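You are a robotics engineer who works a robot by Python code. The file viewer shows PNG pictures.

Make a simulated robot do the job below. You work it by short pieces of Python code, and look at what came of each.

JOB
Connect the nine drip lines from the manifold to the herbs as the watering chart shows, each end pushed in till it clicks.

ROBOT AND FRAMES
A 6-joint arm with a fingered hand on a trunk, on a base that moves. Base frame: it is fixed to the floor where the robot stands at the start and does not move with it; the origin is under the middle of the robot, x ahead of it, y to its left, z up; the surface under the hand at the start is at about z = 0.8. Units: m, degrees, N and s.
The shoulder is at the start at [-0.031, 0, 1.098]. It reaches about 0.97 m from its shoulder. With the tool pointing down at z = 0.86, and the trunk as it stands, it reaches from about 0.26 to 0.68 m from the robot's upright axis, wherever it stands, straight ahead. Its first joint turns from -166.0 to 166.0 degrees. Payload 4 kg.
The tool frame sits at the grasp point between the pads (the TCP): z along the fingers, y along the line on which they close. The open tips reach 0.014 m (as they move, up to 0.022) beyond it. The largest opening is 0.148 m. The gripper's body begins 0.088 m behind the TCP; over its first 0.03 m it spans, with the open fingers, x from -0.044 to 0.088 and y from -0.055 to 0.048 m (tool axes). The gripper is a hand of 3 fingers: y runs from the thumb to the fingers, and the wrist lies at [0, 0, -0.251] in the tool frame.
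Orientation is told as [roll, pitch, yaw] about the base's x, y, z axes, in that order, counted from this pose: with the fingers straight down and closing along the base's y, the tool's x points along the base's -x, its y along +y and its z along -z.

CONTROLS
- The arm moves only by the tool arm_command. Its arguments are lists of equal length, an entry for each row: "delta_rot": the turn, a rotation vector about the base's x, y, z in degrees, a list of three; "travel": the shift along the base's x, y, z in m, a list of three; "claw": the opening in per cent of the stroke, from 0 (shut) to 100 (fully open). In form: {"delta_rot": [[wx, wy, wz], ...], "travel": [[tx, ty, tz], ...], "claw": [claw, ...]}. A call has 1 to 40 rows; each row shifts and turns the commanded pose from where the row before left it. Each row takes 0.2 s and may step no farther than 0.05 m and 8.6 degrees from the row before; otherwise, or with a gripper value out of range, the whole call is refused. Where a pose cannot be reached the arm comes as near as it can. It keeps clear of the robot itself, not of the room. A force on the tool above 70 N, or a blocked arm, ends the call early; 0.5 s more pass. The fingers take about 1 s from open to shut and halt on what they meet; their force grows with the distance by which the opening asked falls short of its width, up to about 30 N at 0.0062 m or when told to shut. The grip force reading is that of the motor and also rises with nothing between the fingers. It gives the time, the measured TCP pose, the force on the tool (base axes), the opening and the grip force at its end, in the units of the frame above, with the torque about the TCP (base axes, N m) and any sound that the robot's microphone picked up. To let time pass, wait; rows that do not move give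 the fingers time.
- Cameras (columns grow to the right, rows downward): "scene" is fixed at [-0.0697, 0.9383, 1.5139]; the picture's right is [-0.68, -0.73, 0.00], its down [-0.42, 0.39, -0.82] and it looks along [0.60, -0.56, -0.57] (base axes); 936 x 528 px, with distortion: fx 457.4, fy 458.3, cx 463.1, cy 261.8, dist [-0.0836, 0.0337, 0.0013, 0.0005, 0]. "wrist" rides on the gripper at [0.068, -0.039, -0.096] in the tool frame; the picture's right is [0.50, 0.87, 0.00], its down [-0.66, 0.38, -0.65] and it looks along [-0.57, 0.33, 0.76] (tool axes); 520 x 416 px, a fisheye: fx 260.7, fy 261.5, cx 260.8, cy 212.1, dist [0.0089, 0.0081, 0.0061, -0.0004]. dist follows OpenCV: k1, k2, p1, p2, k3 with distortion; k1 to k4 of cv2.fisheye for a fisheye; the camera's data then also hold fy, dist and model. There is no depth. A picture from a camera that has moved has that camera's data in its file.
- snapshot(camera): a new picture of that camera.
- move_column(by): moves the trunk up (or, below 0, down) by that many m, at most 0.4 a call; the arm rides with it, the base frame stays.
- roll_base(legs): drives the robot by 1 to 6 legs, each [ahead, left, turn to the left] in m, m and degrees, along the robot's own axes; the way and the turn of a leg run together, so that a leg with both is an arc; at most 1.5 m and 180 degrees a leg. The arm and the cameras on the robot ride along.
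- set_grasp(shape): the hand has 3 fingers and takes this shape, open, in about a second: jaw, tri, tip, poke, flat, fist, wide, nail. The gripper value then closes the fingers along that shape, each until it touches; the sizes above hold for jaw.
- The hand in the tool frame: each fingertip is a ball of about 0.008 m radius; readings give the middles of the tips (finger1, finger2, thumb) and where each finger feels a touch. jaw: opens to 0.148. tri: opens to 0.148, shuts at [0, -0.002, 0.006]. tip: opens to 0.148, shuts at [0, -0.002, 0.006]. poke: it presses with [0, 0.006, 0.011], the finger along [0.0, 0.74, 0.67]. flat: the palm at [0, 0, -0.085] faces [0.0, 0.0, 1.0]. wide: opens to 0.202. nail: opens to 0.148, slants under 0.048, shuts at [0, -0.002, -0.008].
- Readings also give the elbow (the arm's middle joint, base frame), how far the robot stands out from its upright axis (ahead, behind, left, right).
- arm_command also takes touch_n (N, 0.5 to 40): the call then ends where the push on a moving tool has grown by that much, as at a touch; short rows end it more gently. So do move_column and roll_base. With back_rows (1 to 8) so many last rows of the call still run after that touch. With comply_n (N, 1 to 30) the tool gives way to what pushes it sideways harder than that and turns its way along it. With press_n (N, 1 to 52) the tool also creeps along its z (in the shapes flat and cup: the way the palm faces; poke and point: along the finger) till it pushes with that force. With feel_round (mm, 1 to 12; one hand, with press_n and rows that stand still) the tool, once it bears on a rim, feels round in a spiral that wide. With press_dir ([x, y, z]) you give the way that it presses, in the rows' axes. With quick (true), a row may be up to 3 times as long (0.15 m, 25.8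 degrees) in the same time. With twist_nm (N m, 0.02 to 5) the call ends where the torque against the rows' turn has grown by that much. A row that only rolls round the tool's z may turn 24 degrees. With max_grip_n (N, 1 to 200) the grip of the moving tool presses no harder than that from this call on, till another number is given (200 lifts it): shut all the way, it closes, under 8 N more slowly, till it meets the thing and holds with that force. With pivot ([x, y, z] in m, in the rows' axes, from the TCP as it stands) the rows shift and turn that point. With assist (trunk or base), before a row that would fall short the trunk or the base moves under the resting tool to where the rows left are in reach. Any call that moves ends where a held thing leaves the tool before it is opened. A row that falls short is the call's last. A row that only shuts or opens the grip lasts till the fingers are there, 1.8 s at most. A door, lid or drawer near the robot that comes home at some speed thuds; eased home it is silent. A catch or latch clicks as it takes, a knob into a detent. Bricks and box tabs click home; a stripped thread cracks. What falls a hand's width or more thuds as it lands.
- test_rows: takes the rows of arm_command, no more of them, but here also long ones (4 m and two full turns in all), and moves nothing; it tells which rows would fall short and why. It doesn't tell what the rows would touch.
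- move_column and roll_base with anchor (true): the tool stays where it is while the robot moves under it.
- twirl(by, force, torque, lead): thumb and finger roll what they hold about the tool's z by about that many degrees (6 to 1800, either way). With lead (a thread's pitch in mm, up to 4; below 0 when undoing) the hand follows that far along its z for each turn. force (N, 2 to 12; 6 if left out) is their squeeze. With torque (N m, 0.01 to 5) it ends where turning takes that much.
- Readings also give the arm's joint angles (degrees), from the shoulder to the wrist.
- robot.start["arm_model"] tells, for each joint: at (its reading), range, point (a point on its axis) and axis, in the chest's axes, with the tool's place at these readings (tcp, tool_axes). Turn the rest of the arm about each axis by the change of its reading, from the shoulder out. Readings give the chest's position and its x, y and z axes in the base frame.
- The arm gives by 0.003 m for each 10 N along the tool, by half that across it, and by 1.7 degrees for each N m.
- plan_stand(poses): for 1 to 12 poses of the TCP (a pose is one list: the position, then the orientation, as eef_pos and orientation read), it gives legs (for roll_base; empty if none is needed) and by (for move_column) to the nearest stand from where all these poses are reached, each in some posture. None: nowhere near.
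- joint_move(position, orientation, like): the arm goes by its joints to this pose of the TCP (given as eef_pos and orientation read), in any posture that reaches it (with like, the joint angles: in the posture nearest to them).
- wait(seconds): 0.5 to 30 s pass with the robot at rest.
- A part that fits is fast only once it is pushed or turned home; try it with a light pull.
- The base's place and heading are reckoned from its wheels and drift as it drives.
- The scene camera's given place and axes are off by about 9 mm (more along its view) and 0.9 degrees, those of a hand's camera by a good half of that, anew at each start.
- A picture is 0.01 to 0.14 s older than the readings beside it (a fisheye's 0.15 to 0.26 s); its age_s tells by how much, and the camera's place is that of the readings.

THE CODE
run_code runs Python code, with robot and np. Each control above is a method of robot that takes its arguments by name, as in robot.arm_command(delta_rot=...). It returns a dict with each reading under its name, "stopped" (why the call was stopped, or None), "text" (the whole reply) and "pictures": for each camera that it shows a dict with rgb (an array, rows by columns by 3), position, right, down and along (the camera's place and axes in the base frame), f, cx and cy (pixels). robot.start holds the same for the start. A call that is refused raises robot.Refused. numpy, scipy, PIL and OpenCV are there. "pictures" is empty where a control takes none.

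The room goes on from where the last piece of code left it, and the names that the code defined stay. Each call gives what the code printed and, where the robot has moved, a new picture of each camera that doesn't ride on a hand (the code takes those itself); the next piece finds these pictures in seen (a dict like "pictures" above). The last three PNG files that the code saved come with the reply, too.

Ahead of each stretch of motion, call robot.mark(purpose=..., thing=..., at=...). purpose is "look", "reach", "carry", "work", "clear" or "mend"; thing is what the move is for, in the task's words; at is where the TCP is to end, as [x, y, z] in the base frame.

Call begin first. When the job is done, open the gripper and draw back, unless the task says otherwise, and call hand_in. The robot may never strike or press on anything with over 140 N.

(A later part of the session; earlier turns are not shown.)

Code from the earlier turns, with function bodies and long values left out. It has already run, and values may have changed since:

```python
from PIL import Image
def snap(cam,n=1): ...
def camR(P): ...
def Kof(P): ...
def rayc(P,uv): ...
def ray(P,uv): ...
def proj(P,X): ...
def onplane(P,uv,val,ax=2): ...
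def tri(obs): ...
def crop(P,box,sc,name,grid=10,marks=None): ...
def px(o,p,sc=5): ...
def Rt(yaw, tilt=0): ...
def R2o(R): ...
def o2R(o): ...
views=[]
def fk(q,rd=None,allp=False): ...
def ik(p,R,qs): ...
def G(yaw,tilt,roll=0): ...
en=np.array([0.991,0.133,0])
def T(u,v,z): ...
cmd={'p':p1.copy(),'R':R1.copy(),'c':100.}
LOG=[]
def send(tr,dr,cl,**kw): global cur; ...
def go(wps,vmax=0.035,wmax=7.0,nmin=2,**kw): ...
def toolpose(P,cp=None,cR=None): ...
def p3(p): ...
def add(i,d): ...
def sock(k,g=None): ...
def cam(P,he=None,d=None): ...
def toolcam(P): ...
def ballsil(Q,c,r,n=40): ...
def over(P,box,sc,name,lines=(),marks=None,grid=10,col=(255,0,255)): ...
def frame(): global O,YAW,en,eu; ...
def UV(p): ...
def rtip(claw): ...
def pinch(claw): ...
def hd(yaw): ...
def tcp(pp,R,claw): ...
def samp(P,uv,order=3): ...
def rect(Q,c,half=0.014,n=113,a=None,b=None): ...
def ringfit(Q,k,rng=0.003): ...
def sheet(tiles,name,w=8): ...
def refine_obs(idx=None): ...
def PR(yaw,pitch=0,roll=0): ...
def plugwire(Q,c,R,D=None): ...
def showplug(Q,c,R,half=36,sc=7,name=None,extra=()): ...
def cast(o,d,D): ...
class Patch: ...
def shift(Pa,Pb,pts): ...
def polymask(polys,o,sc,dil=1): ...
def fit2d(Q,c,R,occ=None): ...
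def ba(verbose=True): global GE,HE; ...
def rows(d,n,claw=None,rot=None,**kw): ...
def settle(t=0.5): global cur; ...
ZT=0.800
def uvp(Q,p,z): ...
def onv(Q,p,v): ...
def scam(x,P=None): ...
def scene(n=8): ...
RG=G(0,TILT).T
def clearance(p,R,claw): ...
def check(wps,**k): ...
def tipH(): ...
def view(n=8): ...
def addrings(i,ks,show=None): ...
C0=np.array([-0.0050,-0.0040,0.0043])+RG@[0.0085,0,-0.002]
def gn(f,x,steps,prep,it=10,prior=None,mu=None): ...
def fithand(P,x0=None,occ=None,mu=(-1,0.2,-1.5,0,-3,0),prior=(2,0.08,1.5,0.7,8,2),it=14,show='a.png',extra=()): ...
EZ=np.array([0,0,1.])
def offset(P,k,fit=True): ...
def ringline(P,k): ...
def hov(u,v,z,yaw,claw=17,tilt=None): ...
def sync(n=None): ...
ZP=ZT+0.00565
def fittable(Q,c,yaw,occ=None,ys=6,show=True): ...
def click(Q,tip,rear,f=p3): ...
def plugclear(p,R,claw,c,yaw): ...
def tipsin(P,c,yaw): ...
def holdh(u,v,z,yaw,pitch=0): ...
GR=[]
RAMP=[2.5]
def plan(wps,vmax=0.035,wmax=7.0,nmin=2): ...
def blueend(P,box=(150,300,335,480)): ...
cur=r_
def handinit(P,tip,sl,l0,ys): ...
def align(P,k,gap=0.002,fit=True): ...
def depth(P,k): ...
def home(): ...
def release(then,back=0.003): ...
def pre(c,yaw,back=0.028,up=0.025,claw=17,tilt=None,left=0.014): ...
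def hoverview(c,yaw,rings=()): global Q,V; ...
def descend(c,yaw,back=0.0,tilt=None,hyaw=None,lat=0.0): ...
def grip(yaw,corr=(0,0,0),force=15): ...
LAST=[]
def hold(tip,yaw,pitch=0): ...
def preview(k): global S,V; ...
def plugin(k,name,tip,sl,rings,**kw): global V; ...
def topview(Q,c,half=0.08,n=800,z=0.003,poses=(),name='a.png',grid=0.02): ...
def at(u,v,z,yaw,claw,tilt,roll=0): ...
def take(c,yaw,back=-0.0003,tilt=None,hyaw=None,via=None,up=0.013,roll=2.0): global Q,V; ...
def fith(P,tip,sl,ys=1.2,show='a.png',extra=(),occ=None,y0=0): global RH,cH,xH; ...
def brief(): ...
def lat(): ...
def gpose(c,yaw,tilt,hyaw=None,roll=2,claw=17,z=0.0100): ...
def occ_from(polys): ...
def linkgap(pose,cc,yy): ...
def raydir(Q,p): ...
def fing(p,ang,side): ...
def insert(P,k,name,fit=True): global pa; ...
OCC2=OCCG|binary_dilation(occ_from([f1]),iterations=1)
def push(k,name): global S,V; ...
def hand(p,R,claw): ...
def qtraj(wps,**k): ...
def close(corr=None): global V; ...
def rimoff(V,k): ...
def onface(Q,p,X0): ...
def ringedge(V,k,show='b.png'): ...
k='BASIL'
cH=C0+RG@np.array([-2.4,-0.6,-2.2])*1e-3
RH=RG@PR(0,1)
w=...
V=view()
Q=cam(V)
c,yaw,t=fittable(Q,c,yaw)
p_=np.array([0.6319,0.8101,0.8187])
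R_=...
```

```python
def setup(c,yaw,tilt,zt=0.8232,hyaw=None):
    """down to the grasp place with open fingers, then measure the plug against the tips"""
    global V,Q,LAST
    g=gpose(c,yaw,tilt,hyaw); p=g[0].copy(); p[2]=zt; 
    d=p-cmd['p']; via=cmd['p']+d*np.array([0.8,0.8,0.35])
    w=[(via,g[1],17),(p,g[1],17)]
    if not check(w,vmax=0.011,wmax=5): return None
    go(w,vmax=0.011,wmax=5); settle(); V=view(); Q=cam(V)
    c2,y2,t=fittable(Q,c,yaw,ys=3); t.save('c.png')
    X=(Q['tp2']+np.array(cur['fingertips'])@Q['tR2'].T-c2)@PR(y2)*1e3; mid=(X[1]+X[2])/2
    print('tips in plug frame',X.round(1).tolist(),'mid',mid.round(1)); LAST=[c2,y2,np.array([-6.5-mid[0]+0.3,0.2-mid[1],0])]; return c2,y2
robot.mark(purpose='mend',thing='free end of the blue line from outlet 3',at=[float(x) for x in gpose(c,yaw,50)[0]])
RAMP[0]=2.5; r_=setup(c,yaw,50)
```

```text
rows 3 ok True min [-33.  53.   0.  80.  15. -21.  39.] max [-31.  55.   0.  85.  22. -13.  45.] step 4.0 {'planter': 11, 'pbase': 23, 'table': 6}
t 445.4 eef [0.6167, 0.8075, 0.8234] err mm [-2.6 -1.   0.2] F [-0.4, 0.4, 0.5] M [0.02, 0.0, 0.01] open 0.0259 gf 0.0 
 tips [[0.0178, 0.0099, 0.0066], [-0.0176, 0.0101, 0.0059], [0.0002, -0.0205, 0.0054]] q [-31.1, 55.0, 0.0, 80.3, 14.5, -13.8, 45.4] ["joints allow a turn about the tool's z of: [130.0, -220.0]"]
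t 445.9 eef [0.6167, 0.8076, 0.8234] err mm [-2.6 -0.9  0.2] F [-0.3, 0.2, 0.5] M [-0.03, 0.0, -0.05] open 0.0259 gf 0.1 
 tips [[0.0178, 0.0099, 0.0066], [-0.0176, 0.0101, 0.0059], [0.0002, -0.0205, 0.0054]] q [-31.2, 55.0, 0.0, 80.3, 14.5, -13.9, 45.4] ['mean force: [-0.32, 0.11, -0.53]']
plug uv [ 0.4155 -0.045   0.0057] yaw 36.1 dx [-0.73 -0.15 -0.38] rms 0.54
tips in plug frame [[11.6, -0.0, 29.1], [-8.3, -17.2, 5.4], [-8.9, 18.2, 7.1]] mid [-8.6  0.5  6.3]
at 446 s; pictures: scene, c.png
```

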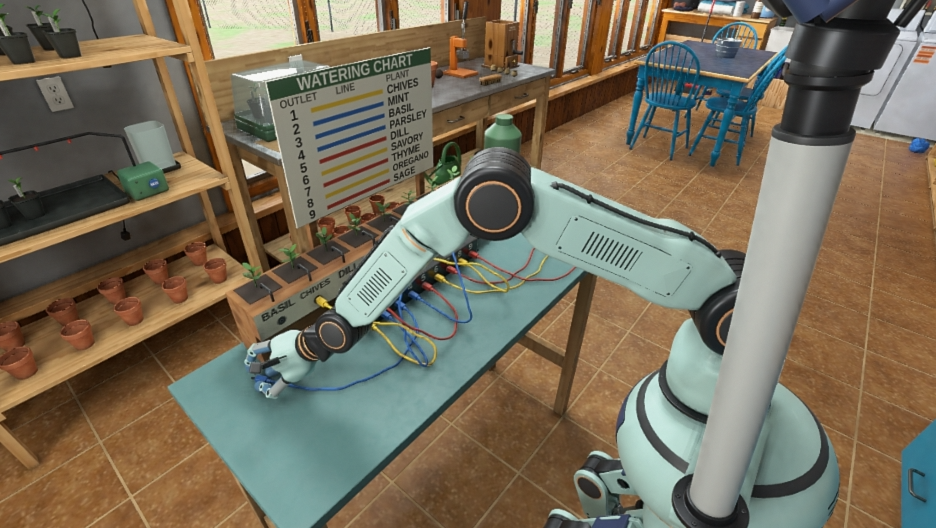

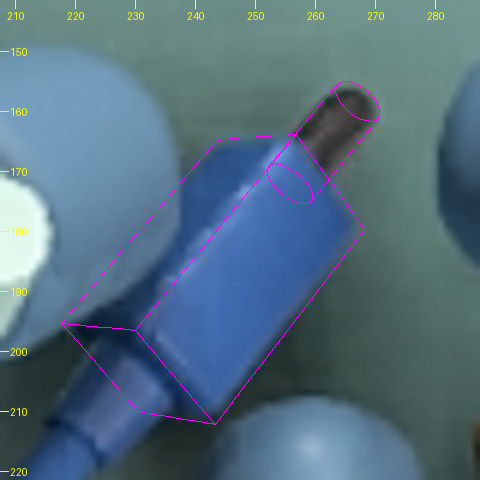

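```python
def tipsplug():
    X=(np.array(cur['eef_pos'])+np.array(cur['fingertips'])@o2R(cur['orientation']).T); print('side tips above table',((X[1:,2]-ZT)*1e3).round(1),'touch',cur.get('touch')); return (X[1:,2]-ZT)*1e3
def stage1(dz):
    d=PR(LAST[1])@np.array(LAST[2])*1e-3
    send([d*0.8-EZ*dz*0.25,d*0.2-EZ*dz*0.35,-EZ*dz*0.4],np.zeros((3,3)),[13.5,10.5,10.5],max_grip_n=15); brief(); return tipsplug()
stage1(0.0037)
V=view(4); crop(V,(200,130,300,230),8,'b.png',10)
```

```text
t 446.9 eef [0.62, 0.8094, 0.8201] err mm [-1.4 -0.3  0.6] F [-0.1, 0.3, 0.9] M [-0.01, -0.01, -0.02] open 0.0182 gf 14.8 
 tips [[0.0034, 0.0019, 0.0003], [-0.0081, 0.0081, 0.0031], [-0.0003, -0.0119, 0.0045]] q [-31.2, 55.9, 0.0, 79.1, 14.9, -13.6, 45.0] ['touch: [[-0.0022, 0.004, 0.0052], [-0.0063, 0.003, 0.004], [-0.0023, -0.0083, 0.0046]]', "joints allow a turn about the tool's z of: [130.0, -220.0]"]
side tips above table [15.5 12.8] touch [[-0.0022, 0.004, 0.0052], [-0.0063, 0.003, 0.004], [-0.0023, -0.0083, 0.0046]]
at 447 s; pictures: scene, b.png
```

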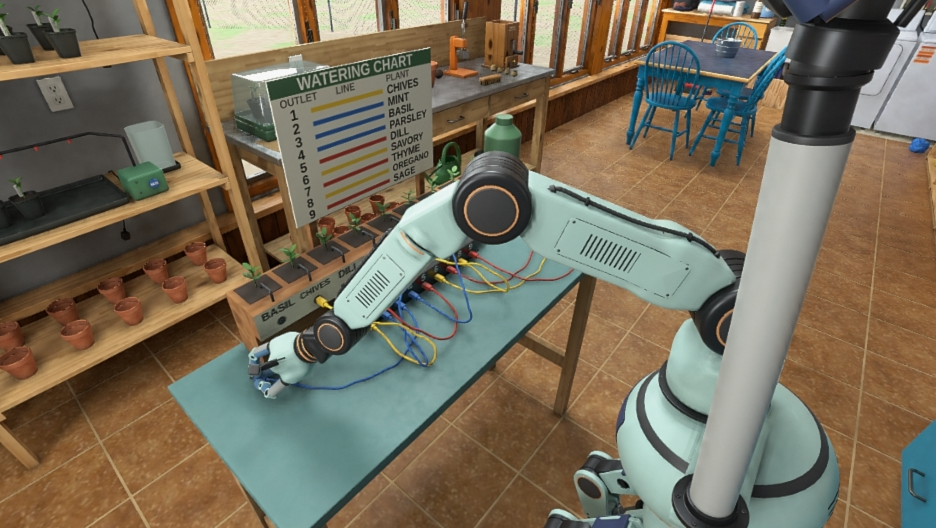

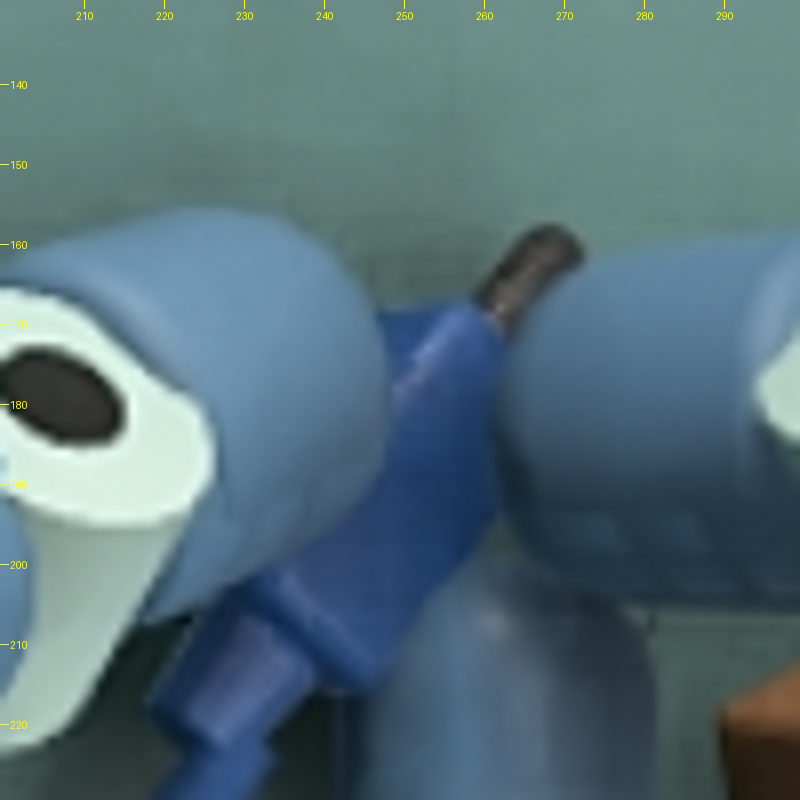

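```python
rows([0,0,0],2,claw=0); GR.clear(); GR.append((cur['fingertips'],cur.get('touch')))
print('tips in grip frame',((np.array(cur['fingertips'])-C0)@RG*1e3).round(1).tolist())
V=view(4); crop(V,(200,130,300,230),8,'b.png',10)
```

```text
t 447.6 eef [0.62, 0.8093, 0.8202] err mm [-1.4 -0.4  0.7] F [-0.5, 0.9, -0.5] M [0.0, 0.0, 0.03] open 0.0153 gf 10.7 
 tips [[0.0025, 0.001, -0.0011], [-0.0092, 0.0079, 0.0044], [-0.0003, -0.0119, 0.0045]] q [-31.2, 55.9, 0.0, 79.2, 14.8, -13.6, 45.0] ['mean force: [0.14, 0.19, 0.25]', 'touch: [-, [-0.0067, 0.0023, 0.0043], [-0.0021, -0.0081, 0.0048]]', "joints allow a turn about the tool's z of: [130.0, -220.0]"]
tips in grip frame [[-8.3, -0.6, 12.5], [-7.2, -12.4, 3.9], [-8.3, 9.2, 2.0]]
at 448 s; pictures: scene, b.png
```

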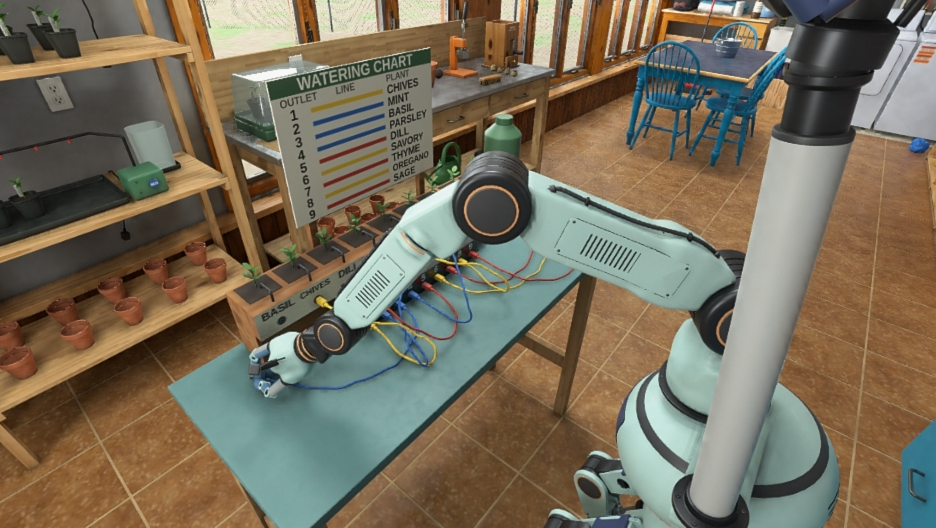

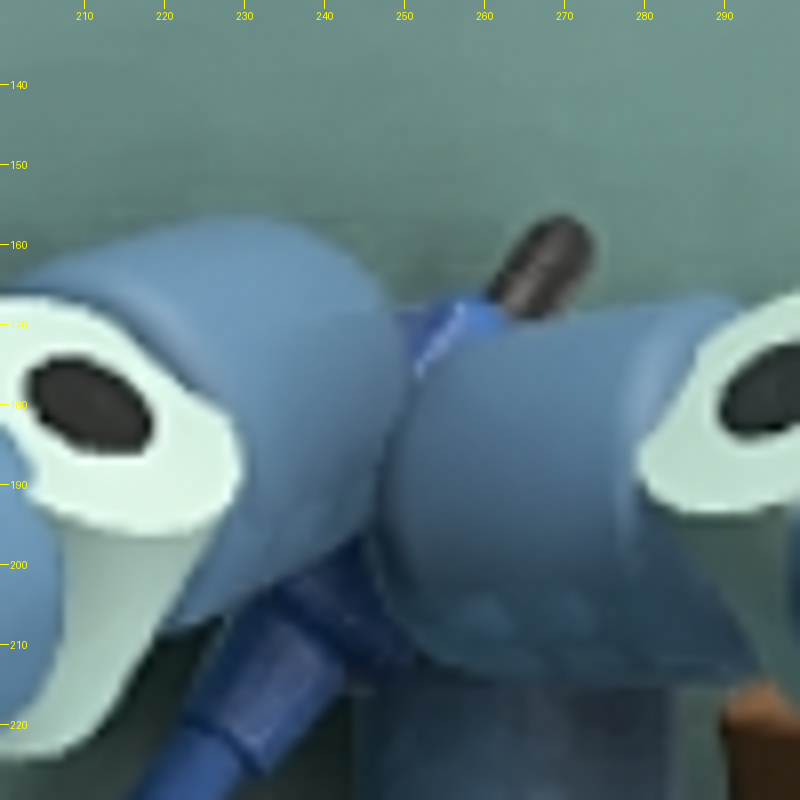

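```python
fith(V,(269.7,159.8),(227.3,222.3),ys=3,occ=OCC2); print([((np.array(t_)-cH)@RH*1e3).round(1) for t_ in cur['touch'] if t_ is not None],((np.array(cur['fingertips'])-cH)@RH*1e3).round(1).tolist())
```

```text
lat -0.97 init [-3.6 -1.  -0.4  1.4  3.6  0. ] inhand [-3.81 -0.97 -0.27  1.12  3.84 -0.02] rms 0.59 tip [18.94 -0.43  1.26] px [[270.2 159.9]]
[array([-3.7, -5.4,  3.9]), array([-3.7,  6. ,  2.7])] [[-3.6, 0.4, 13.0], [-3.3, -11.5, 4.4], [-4.1, 10.2, 2.5]]
at 448 s; pictures: a.png
```

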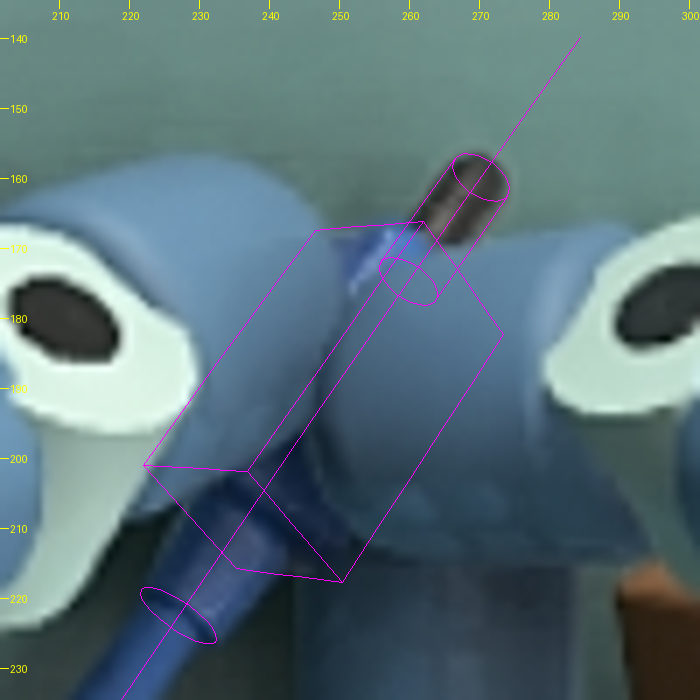

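```python
sync(); cH=C0+RG@np.array([-2.8,-0.6,-1.5])*1e-3; RH=RG@PR(0,2.5)
w=[holdh(0.411,-0.036,0.022,35,-5),holdh(0.393,-0.01,0.065,27,-3),holdh(0.355,0.0,0.108,12,-1),hold(sock(k)-0.013*en,YAW)]
RAMP[0]=3.5
if check(w,vmax=0.025):
    robot.mark(purpose='carry',thing='blue line from outlet 3 to the basil socket',at=[float(x) for x in w[-1][0]])
    go(w,vmax=0.025); RAMP[0]=2.5; GR.append((cur['fingertips'],cur.get('touch'))); preview(k); GR.append((cur['fingertips'],cur.get('touch')))
```

```text
rows 9 ok True min [-39.  41.   0.  79.  15. -38.  13.] max [-31.  56.   0.  98.  71. -14.  45.] step 10.0 {'planter': 11, 'pbase': 25, 'table': 5}
t 449.8 eef [0.5948, 0.7337, 0.921] err mm [-1.4  2.   1.4] F [-0.9, -0.8, -0.3] M [-0.03, 0.0, 0.01] open 0.0145 gf 10.7 
 tips [[0.0018, -0.0001, -0.0004], [-0.0108, 0.0065, 0.0055], [0.0008, -0.014, 0.0051]] q [-38.4, 42.0, 0.0, 93.8, 71.1, -37.2, 13.4] ['touch: [-, [-0.0092, 0.0013, 0.0051], [-0.0032, -0.0096, 0.0047]]', "joints allow a turn about the tool's z of: [160.0, -180.0]"]
t 450.3 eef [0.5947, 0.7337, 0.921] err mm [-1.5  2.   1.4] F [0.0, 0.1, -0.2] M [0.0, 0.01, -0.01] open 0.0145 gf 11.1 
 tips [[0.0018, -0.0001, -0.0004], [-0.0108, 0.0065, 0.0055], [0.0008, -0.014, 0.0051]] q [-38.4, 42.0, 0.0, 93.8, 71.0, -37.2, 13.4] ['mean force: [-0.16, -0.07, -0.05]', 'touch: [-, [-0.0086, 0.0016, 0.0046], [-0.0029, -0.0091, 0.0052]]']
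at 450 s; pictures: scene, b.png, a.png
```

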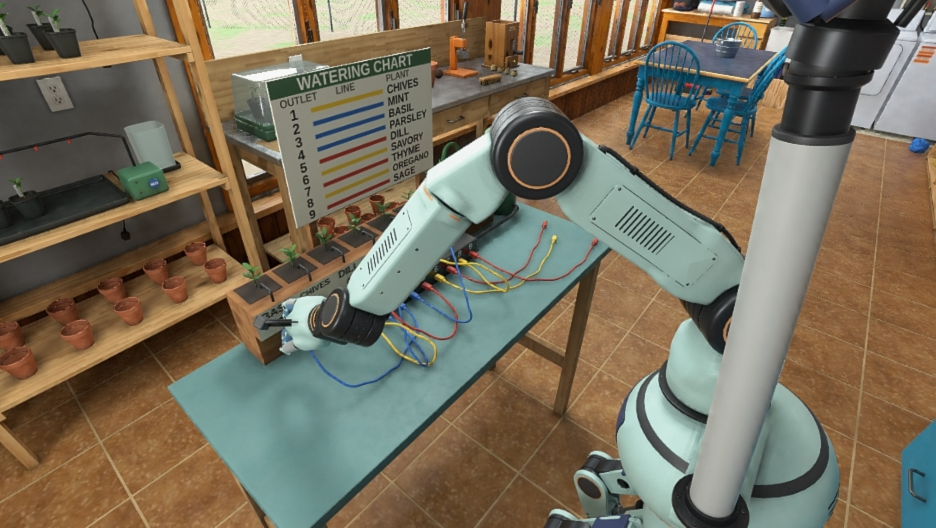

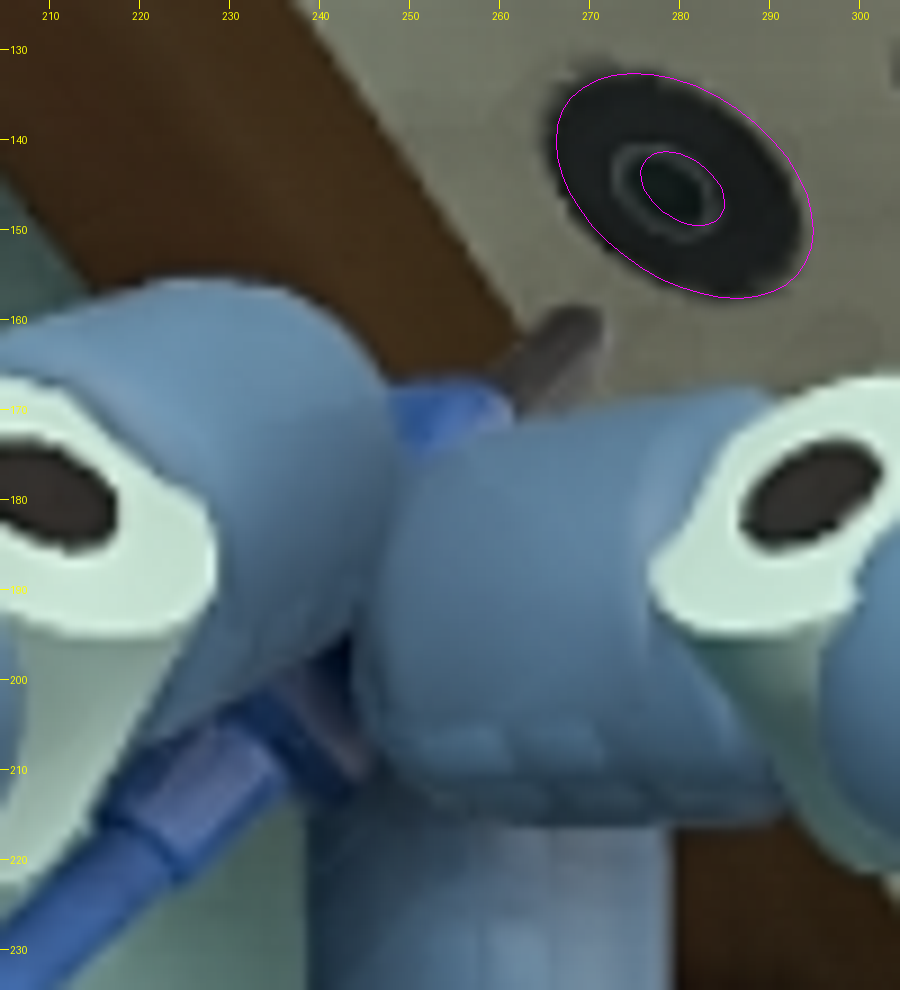

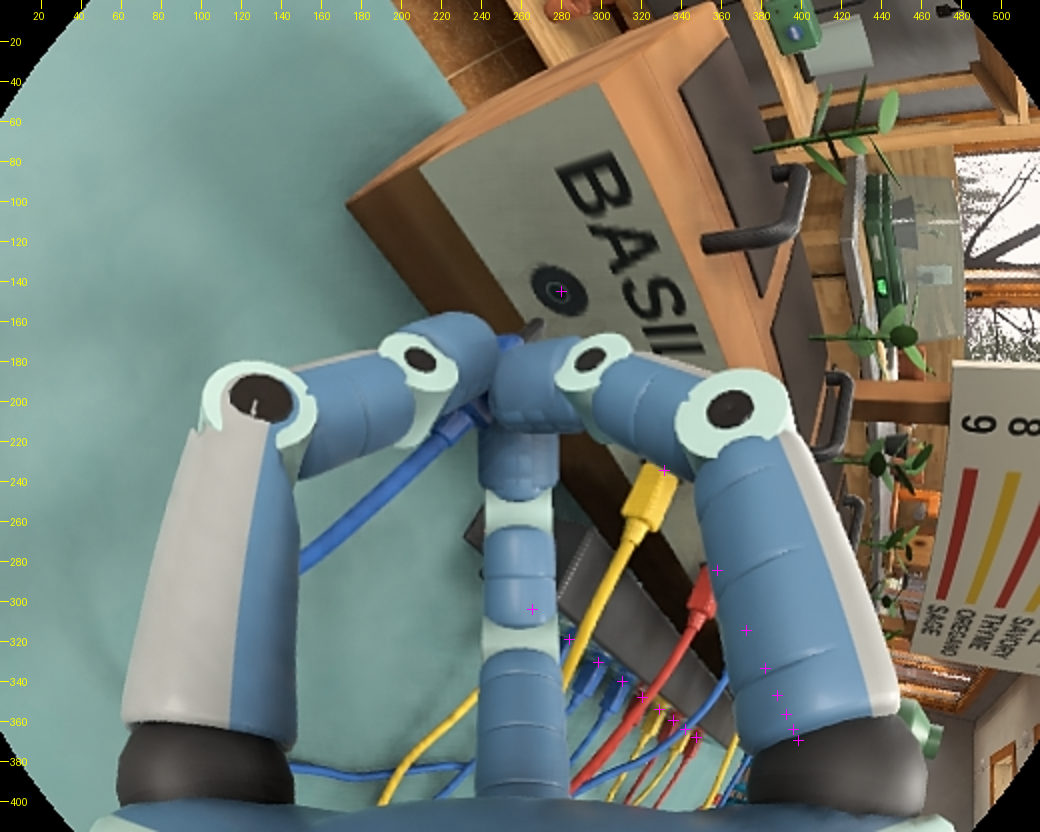

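```python
addrings(len(views)-1,['BASIL']); ba(False); fith(V,(268.3,162),(220.5,218),ys=2.5,occ=OCC2,extra=ringline(V,k)); print(offset(V,k)); print(((np.array(cur['fingertips'])-cH)@RH*1e3).round(1).tolist())
```

```text
BASIL [ 0.15 -0.92]; 
lat -0.44 init [-2.7 -0.4 -3.9 -3.2  6.   0. ] inhand [-3.46 -0.44 -3.14 -1.79  7.48  0.73] rms 0.49 tip [19.13 -1.3  -0.17] px [[269.2 161.2]]
socket BASIL - tip (in,left,up) mm [14.7  -0.4  -1.92] ring res [-0.    0.01 -0.02] plug yaw -1.5 pitch 4.9
[ 0.0147 -0.0004 -0.0019]
[[-3.0, 0.7, 14.8], [-2.9, -11.4, 5.3], [-4.1, 12.1, 5.2]]
at 450 s; pictures: a.png
```

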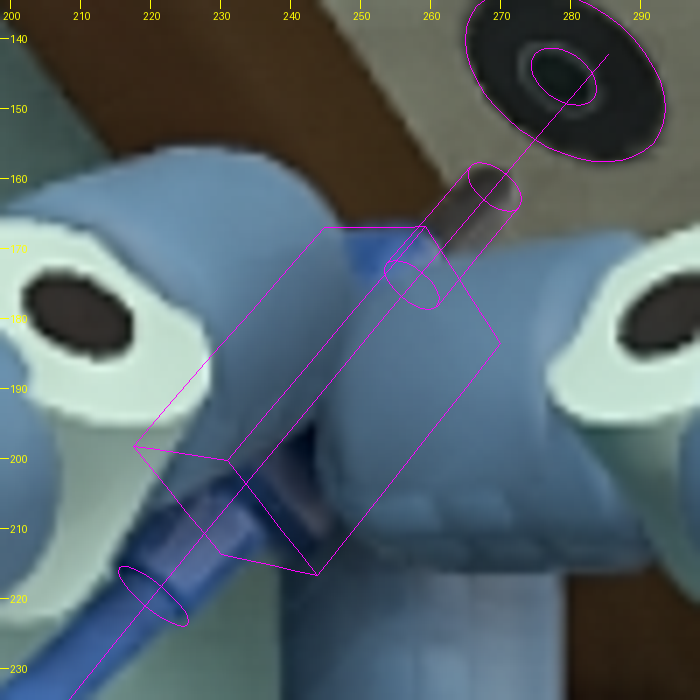

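```python
push(k,'blue line from outlet 3 into the basil socket')
```

```text
shift [12.3  0.3  0.4] turn [-0.5  4.8  1.5]
left over (left,up) 2.9 -0.5 gap 2.8
t 453.0 eef [0.6099, 0.735, 0.9198] err mm [0. 0. 0.] F [-0.9, -0.1, 0.6] M [0.01, 0.04, 0.02] open 0.0165 gf 15.2 
 tips [[0.0003, 0.0008, -0.002], [-0.0109, 0.0075, 0.0041], [0.0001, -0.0131, 0.0043]] q [-36.4, 42.4, 0.0, 89.1, 80.8, -31.2, 1.1] ['touch: [-, [-0.0076, 0.0017, 0.0044], [-0.0027, -0.0084, 0.0037]]', "joints allow a turn about the tool's z of: [170.0, -170.0]", "stopped in row 5: the force on the tool changed by as much as was asked; the commanded pose now lies on the row's line, as far along as the tool got"]
depth about -0.6
no snap
at 453 s; pictures: scene, b.png, c.png
```

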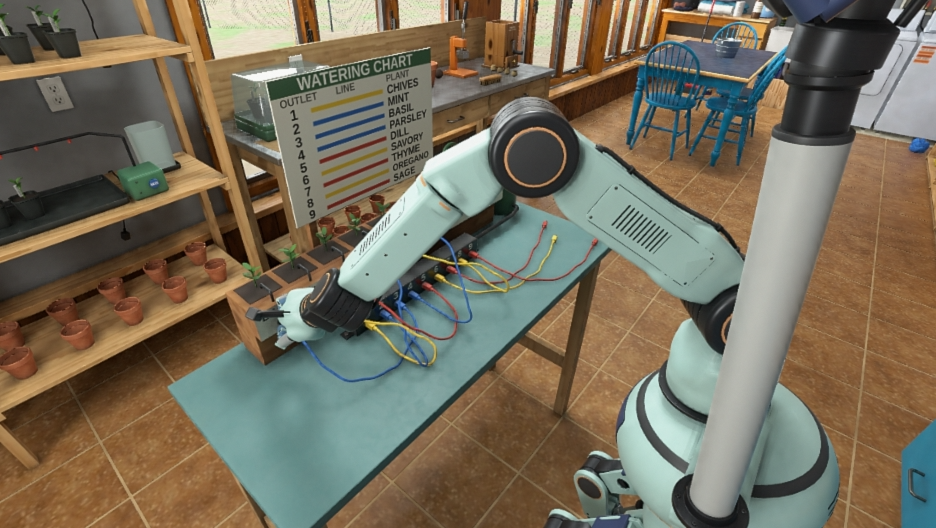

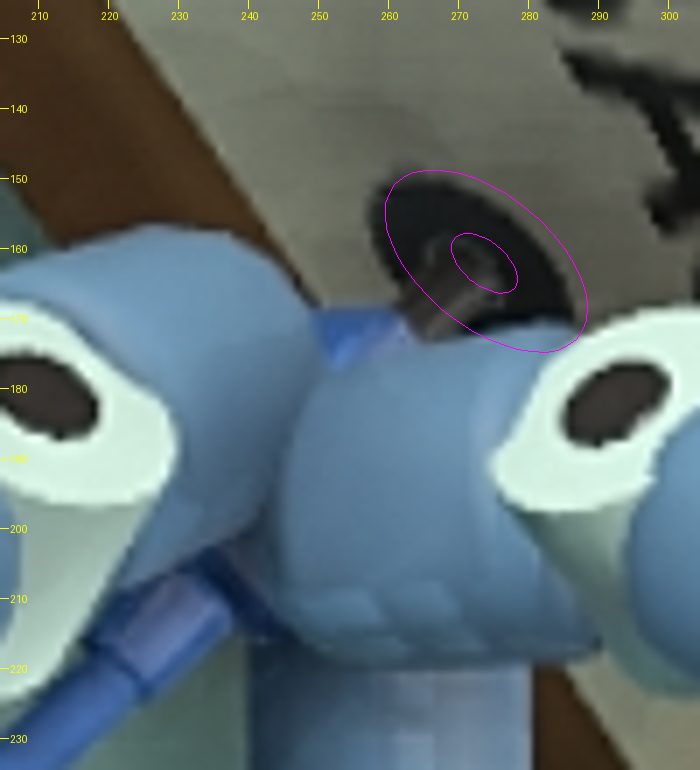

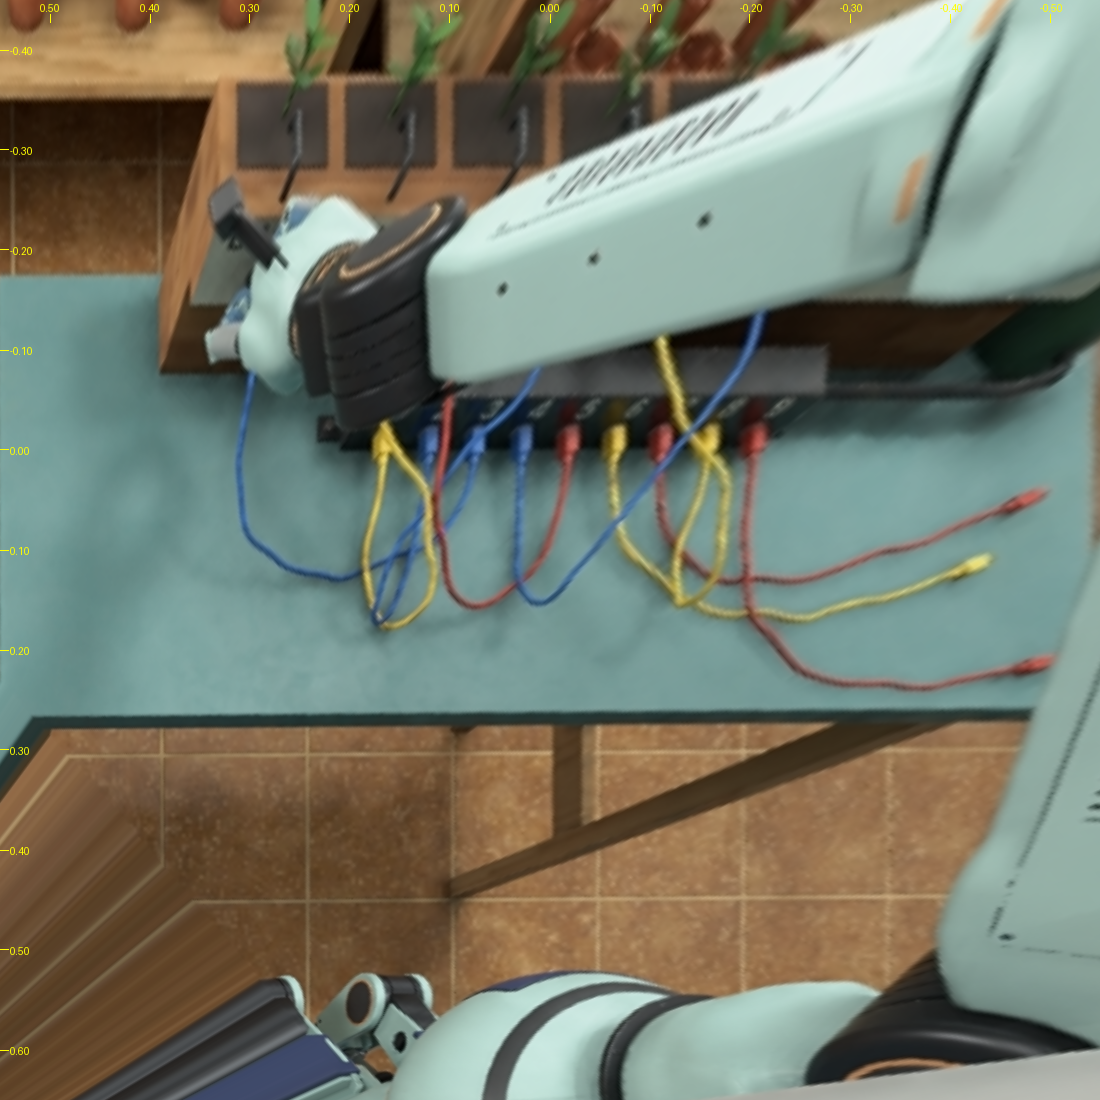

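```python
GR.append((cur['fingertips'],cur.get('touch')))
V=view(12); im=crop(V,(205,135,305,235),9,'c.png',10)
a=np.array(im if im is not None else Image.open('c.png')).astype(float); a=255*(np.clip(a/140,0,1))**0.8; Image.fromarray(a.astype(np.uint8)).save('c.png')
fith(V,(271,163),(221.5,221),ys=2.5,occ=OCC2); o=ringedge(V,k)
```

```text
lat -0.71 init [-4.1 -0.7 -1.7 -2.3  8.   0. ] inhand [-4.35 -0.72 -1.45 -1.31  9.54  0.31] rms 0.36 tip [18.13 -1.32  2.33] px [[271.9 162. ]]
score 39.0 shift -0.4 -2.2
socket - tip [ 1.67 -1.89 -3.11]
at 453 s; pictures: c.png, a.png, b.png
```

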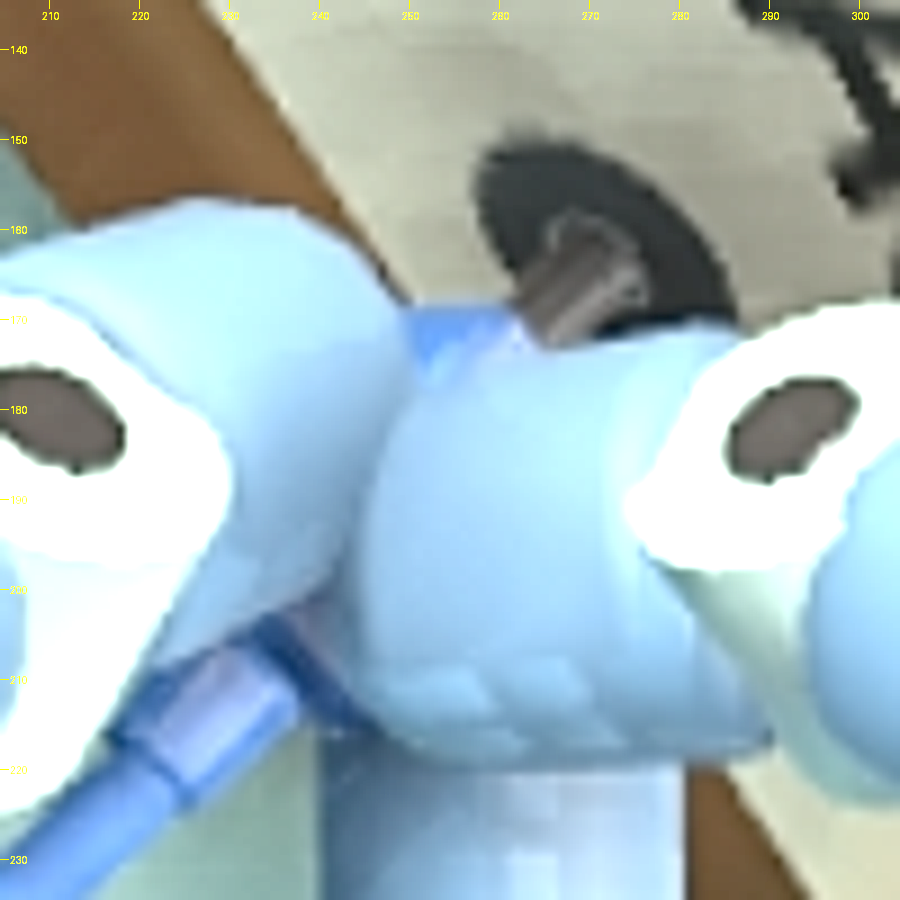

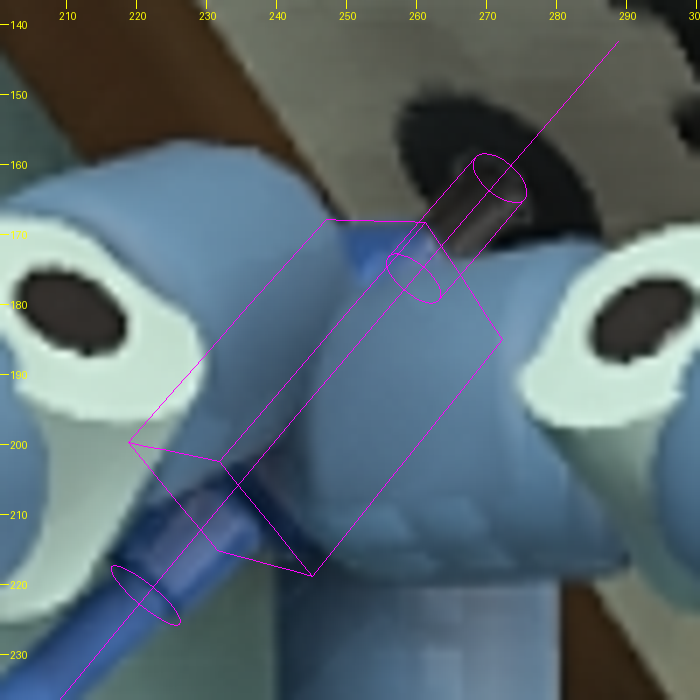

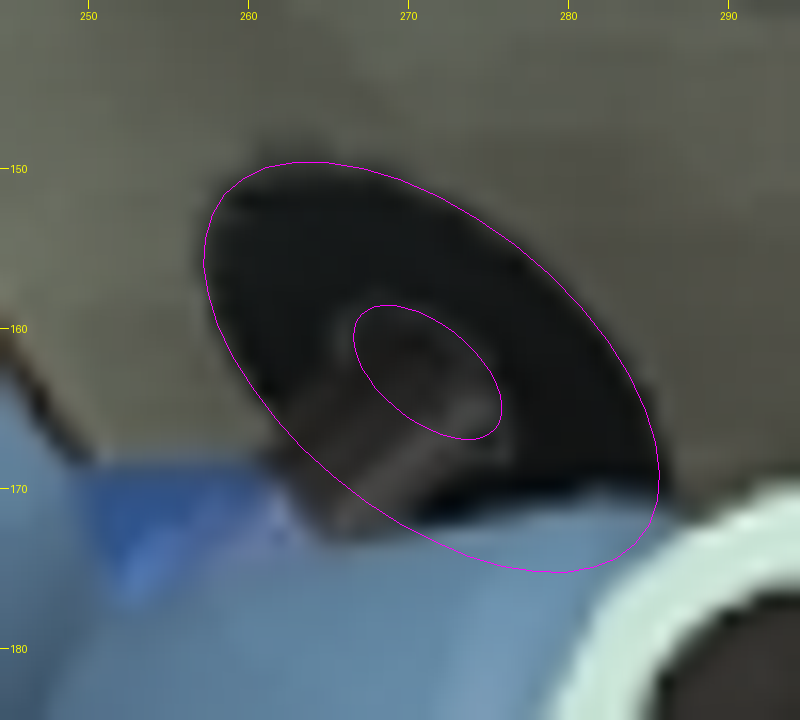

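```python
pa=np.array(cur['eef_pos'])+en*0.0003
robot.mark(purpose='work',thing='blue line from outlet 3 into the basil socket',at=[float(x) for x in pa+en*0.011])
n0=len(LOG); rows(en*0.0065-EZ*0.0003,5,touch_n=7.5); dep=(np.array(cur['eef_pos'])-pa)@en; print('depth',dep*1e3)
if dep>0.0024: home()
print('SNAP' if any('snap' in t for t in LOG[n0:]) else 'no snap')
V=view(4); over(V,(205,125,305,235),7,'b.png',ringline(V,k))
```

```text
t 454.2 eef [0.6151, 0.7342, 0.9195] err mm [-1.3 -1.5 -0. ] F [-6.6, -0.7, 1.9] M [0.0, 0.05, -0.03] open 0.0166 gf 14.9 
 tips [[0.0003, 0.0008, -0.002], [-0.0107, 0.0066, 0.003], [0.0001, -0.0131, 0.0043]] q [-36.1, 42.9, 0.0, 88.1, 81.5, -30.8, 0.2] ['touch: [[-0.0047, -0.0009, 0.0039], [-0.0076, 0.0015, 0.0037], [-0.0027, -0.0079, 0.004]]', "joints allow a turn about the tool's z of: [170.0, -170.0]"]
depth 4.778069264079256
t 456.0 eef [0.6224, 0.737, 0.9206] err mm [-4.4  0.1  1.1] F [-13.3, -2.8, 2.6] M [-0.03, 0.14, -0.04] open 0.0164 gf 15.6 
 tips [[0.0003, 0.0008, -0.002], [-0.0107, 0.0066, 0.003], [0.0001, -0.0131, 0.0043]] q [-35.5, 43.4, 0.0, 86.2, 83.9, -30.0, -2.9] ['touch: [-, [-0.0085, 0.0018, 0.005], [-0.0017, -0.0085, 0.0039]]', "joints allow a turn about the tool's z of: [170.0, -170.0]", 'heard: snap']
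depth about 12.3
SNAP
at 456 s; pictures: scene, b.png
```

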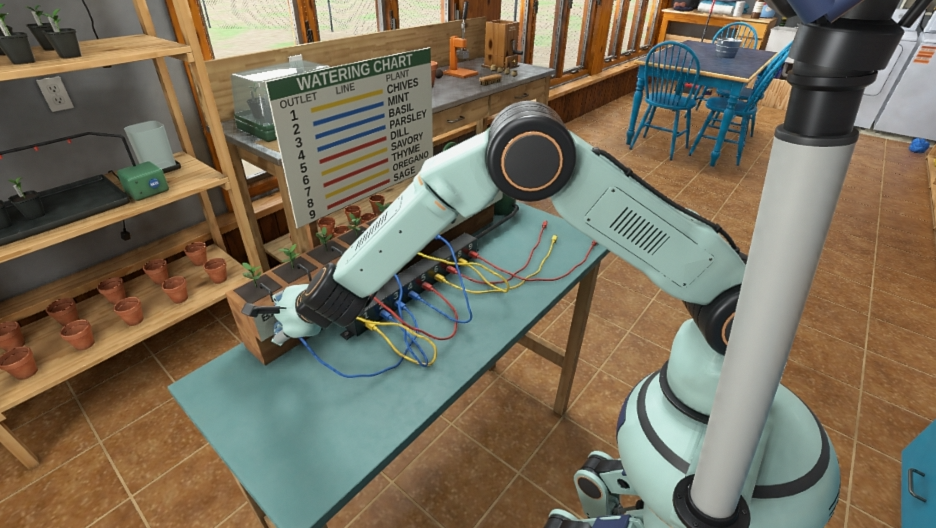

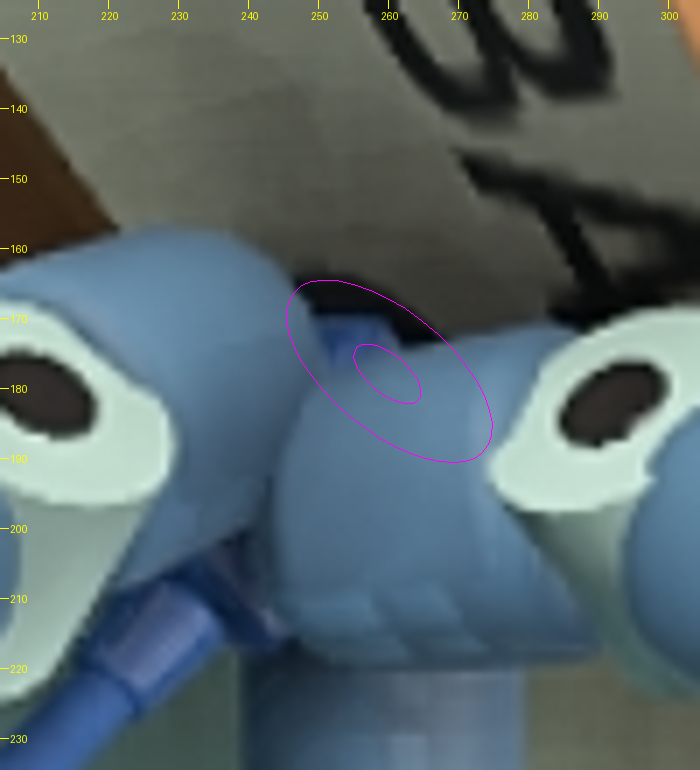

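```python
c,yaw=T(-0.479,0.221,0.0057),-73
tl=50
pp=pre(c,yaw,tilt=tl)
w=[hov(0.30,0.01,0.16,5,tilt=57),hov(0.1,0.06,0.19,-12,tilt=54),hov(-0.2,0.14,0.17,-48,tilt=51),hov(-0.39,0.205,0.095,-70,tilt=50),pp]
RAMP[0]=3
print(check(w,vmax=0.04)); print(qtraj(w,vmax=0.04)); print(UV(pp[0]))
g=gpose(c,yaw,tl); print(ik(g[0],g[1],qtraj(w)[-1]))
S=scene(); topview(S,T(-0.36,0.14,0),0.2,900,0.006,[g],name='a.png',grid=0.05)
```

```text
rows 24 ok False min [-38.  12.   0.  85.  60. -40.  -3.] max [ 34.  44.   0. 132.  84. -30.  44.] step 8.0 {'planter': -6, 'plants': 7, 'table': 29}
False
[[-35.  44.   0.  85.  84. -30.  -3.]
 [-36.  42.   0.  88.  81. -32.   1.]
 [-37.  38.   0.  95.  76. -34.   6.]
 [-38.  33.   0. 102.  70. -39.  14.]
 [-37.  30.   0. 107.  72. -40.  15.]
 [-35.  26.   0. 111.  73. -40.  16.]
 [-32.  23.   0. 115.  73. -40.  17.]
 [-29.  20.   0. 119.  73. -40.  18.]
 [-25.  17.   0. 123.  72. -40.  20.]
 [-22.  15.   0. 125.  73. -40.  21.]
 [-19.  14.   0. 128.  73. -40.  22.]
 [-15.  13.   0. 129.  74. -40.  23.]
 [-11.  12.   0. 131.  74. -40.  24.]
 [ -6.  12.   0. 131.  74. -39.  25.]
 [ -2.  12.   0. 132.  74. -39.  26.]
 [  3.  13.   0. 132.  74. -38.  26.]
 [  7.  14.   0. 131.  74. -37.  27.]
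 [ 12.  15.   0. 130.  73. -36.  29.]
 [ 17.  18.   0. 130.  70. -35.  31.]
 [ 22.  21.   0. 128.  68. -35.  34.]
 [ 26.  25.   0. 126.  67. -35.  36.]
 [ 29.  29.   0. 122.  68. -35.  37.]
 [ 32.  34.   0. 119.  64. -35.  40.]
 [ 33.  38.   0. 117.  61. -35.  42.]
 [ 34.  40.   0. 115.  60. -36.  44.]]
[-0.4443  0.2132  0.0453]
(array([ 38.1171,  44.2778,   0.    , 112.7096,  50.9117, -34.9768,  50.9668]), np.float64(2.0816681711721685e-14))
at 456 s; pictures: a.png
```

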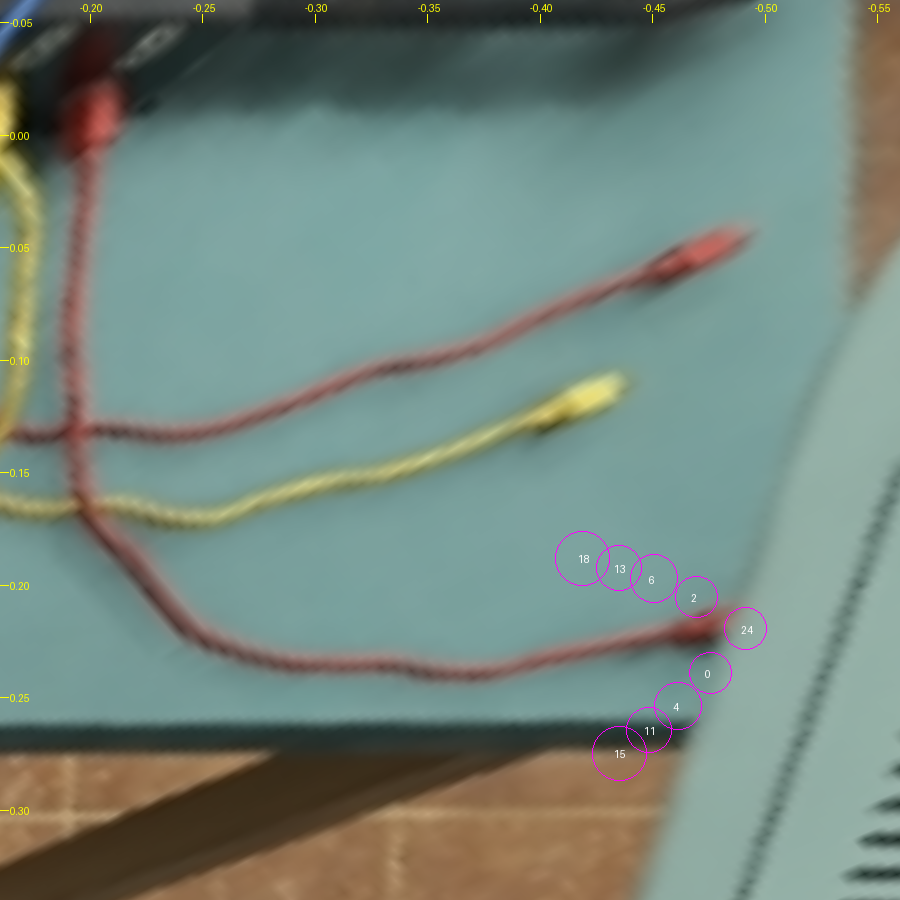

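```python
robot.mark(purpose='reach',thing='free end of the red line from outlet 9',at=[float(x) for x in pp[0]])
RAMP[0]=3
if release(w): c,yaw=hoverview(c,yaw)
```

```text
rows 27 ok True min [-38.  12.   0.  93.  60. -40.  13.] max [ 34.  42.   0. 132.  74. -35.  44.] step 5.0 {'planter': 7, 'plants': 18, 'table': 29}
t 462.6 eef [0.4604, -0.0733, 0.8445] err mm [-0.8 -1.4 -0.8] F [-0.6, 0.3, -0.4] M [-0.02, 0.01, -0.01] open 0.0249 gf 0.1 
 tips [[0.0179, 0.01, 0.0064], [-0.0179, 0.01, 0.0051], [-0.0005, -0.0205, 0.0054]] q [34.6, 39.9, 0.0, 115.0, 60.0, -34.8, 43.1] ["joints allow a turn about the tool's z of: [130.0, -210.0]"]
t 463.1 eef [0.4604, -0.0732, 0.8447] err mm [-0.8 -1.3 -0.6] F [0.0, -0.7, 0.5] M [-0.02, 0.0, -0.02] open 0.0249 gf 0.1 
 tips [[0.0179, 0.01, 0.0064], [-0.0179, 0.01, 0.0051], [-0.0005, -0.0205, 0.0054]] q [34.6, 39.9, 0.0, 115.0, 59.9, -34.8, 43.2] ['mean force: [-0.27, 0.04, -0.11]']
plug uv [-0.4813  0.2203  0.0057] yaw -75.4 dx [ 0.97 -2.19 -2.36] rms 0.47
at 463 s; pictures: scene, a.png, b.png
```

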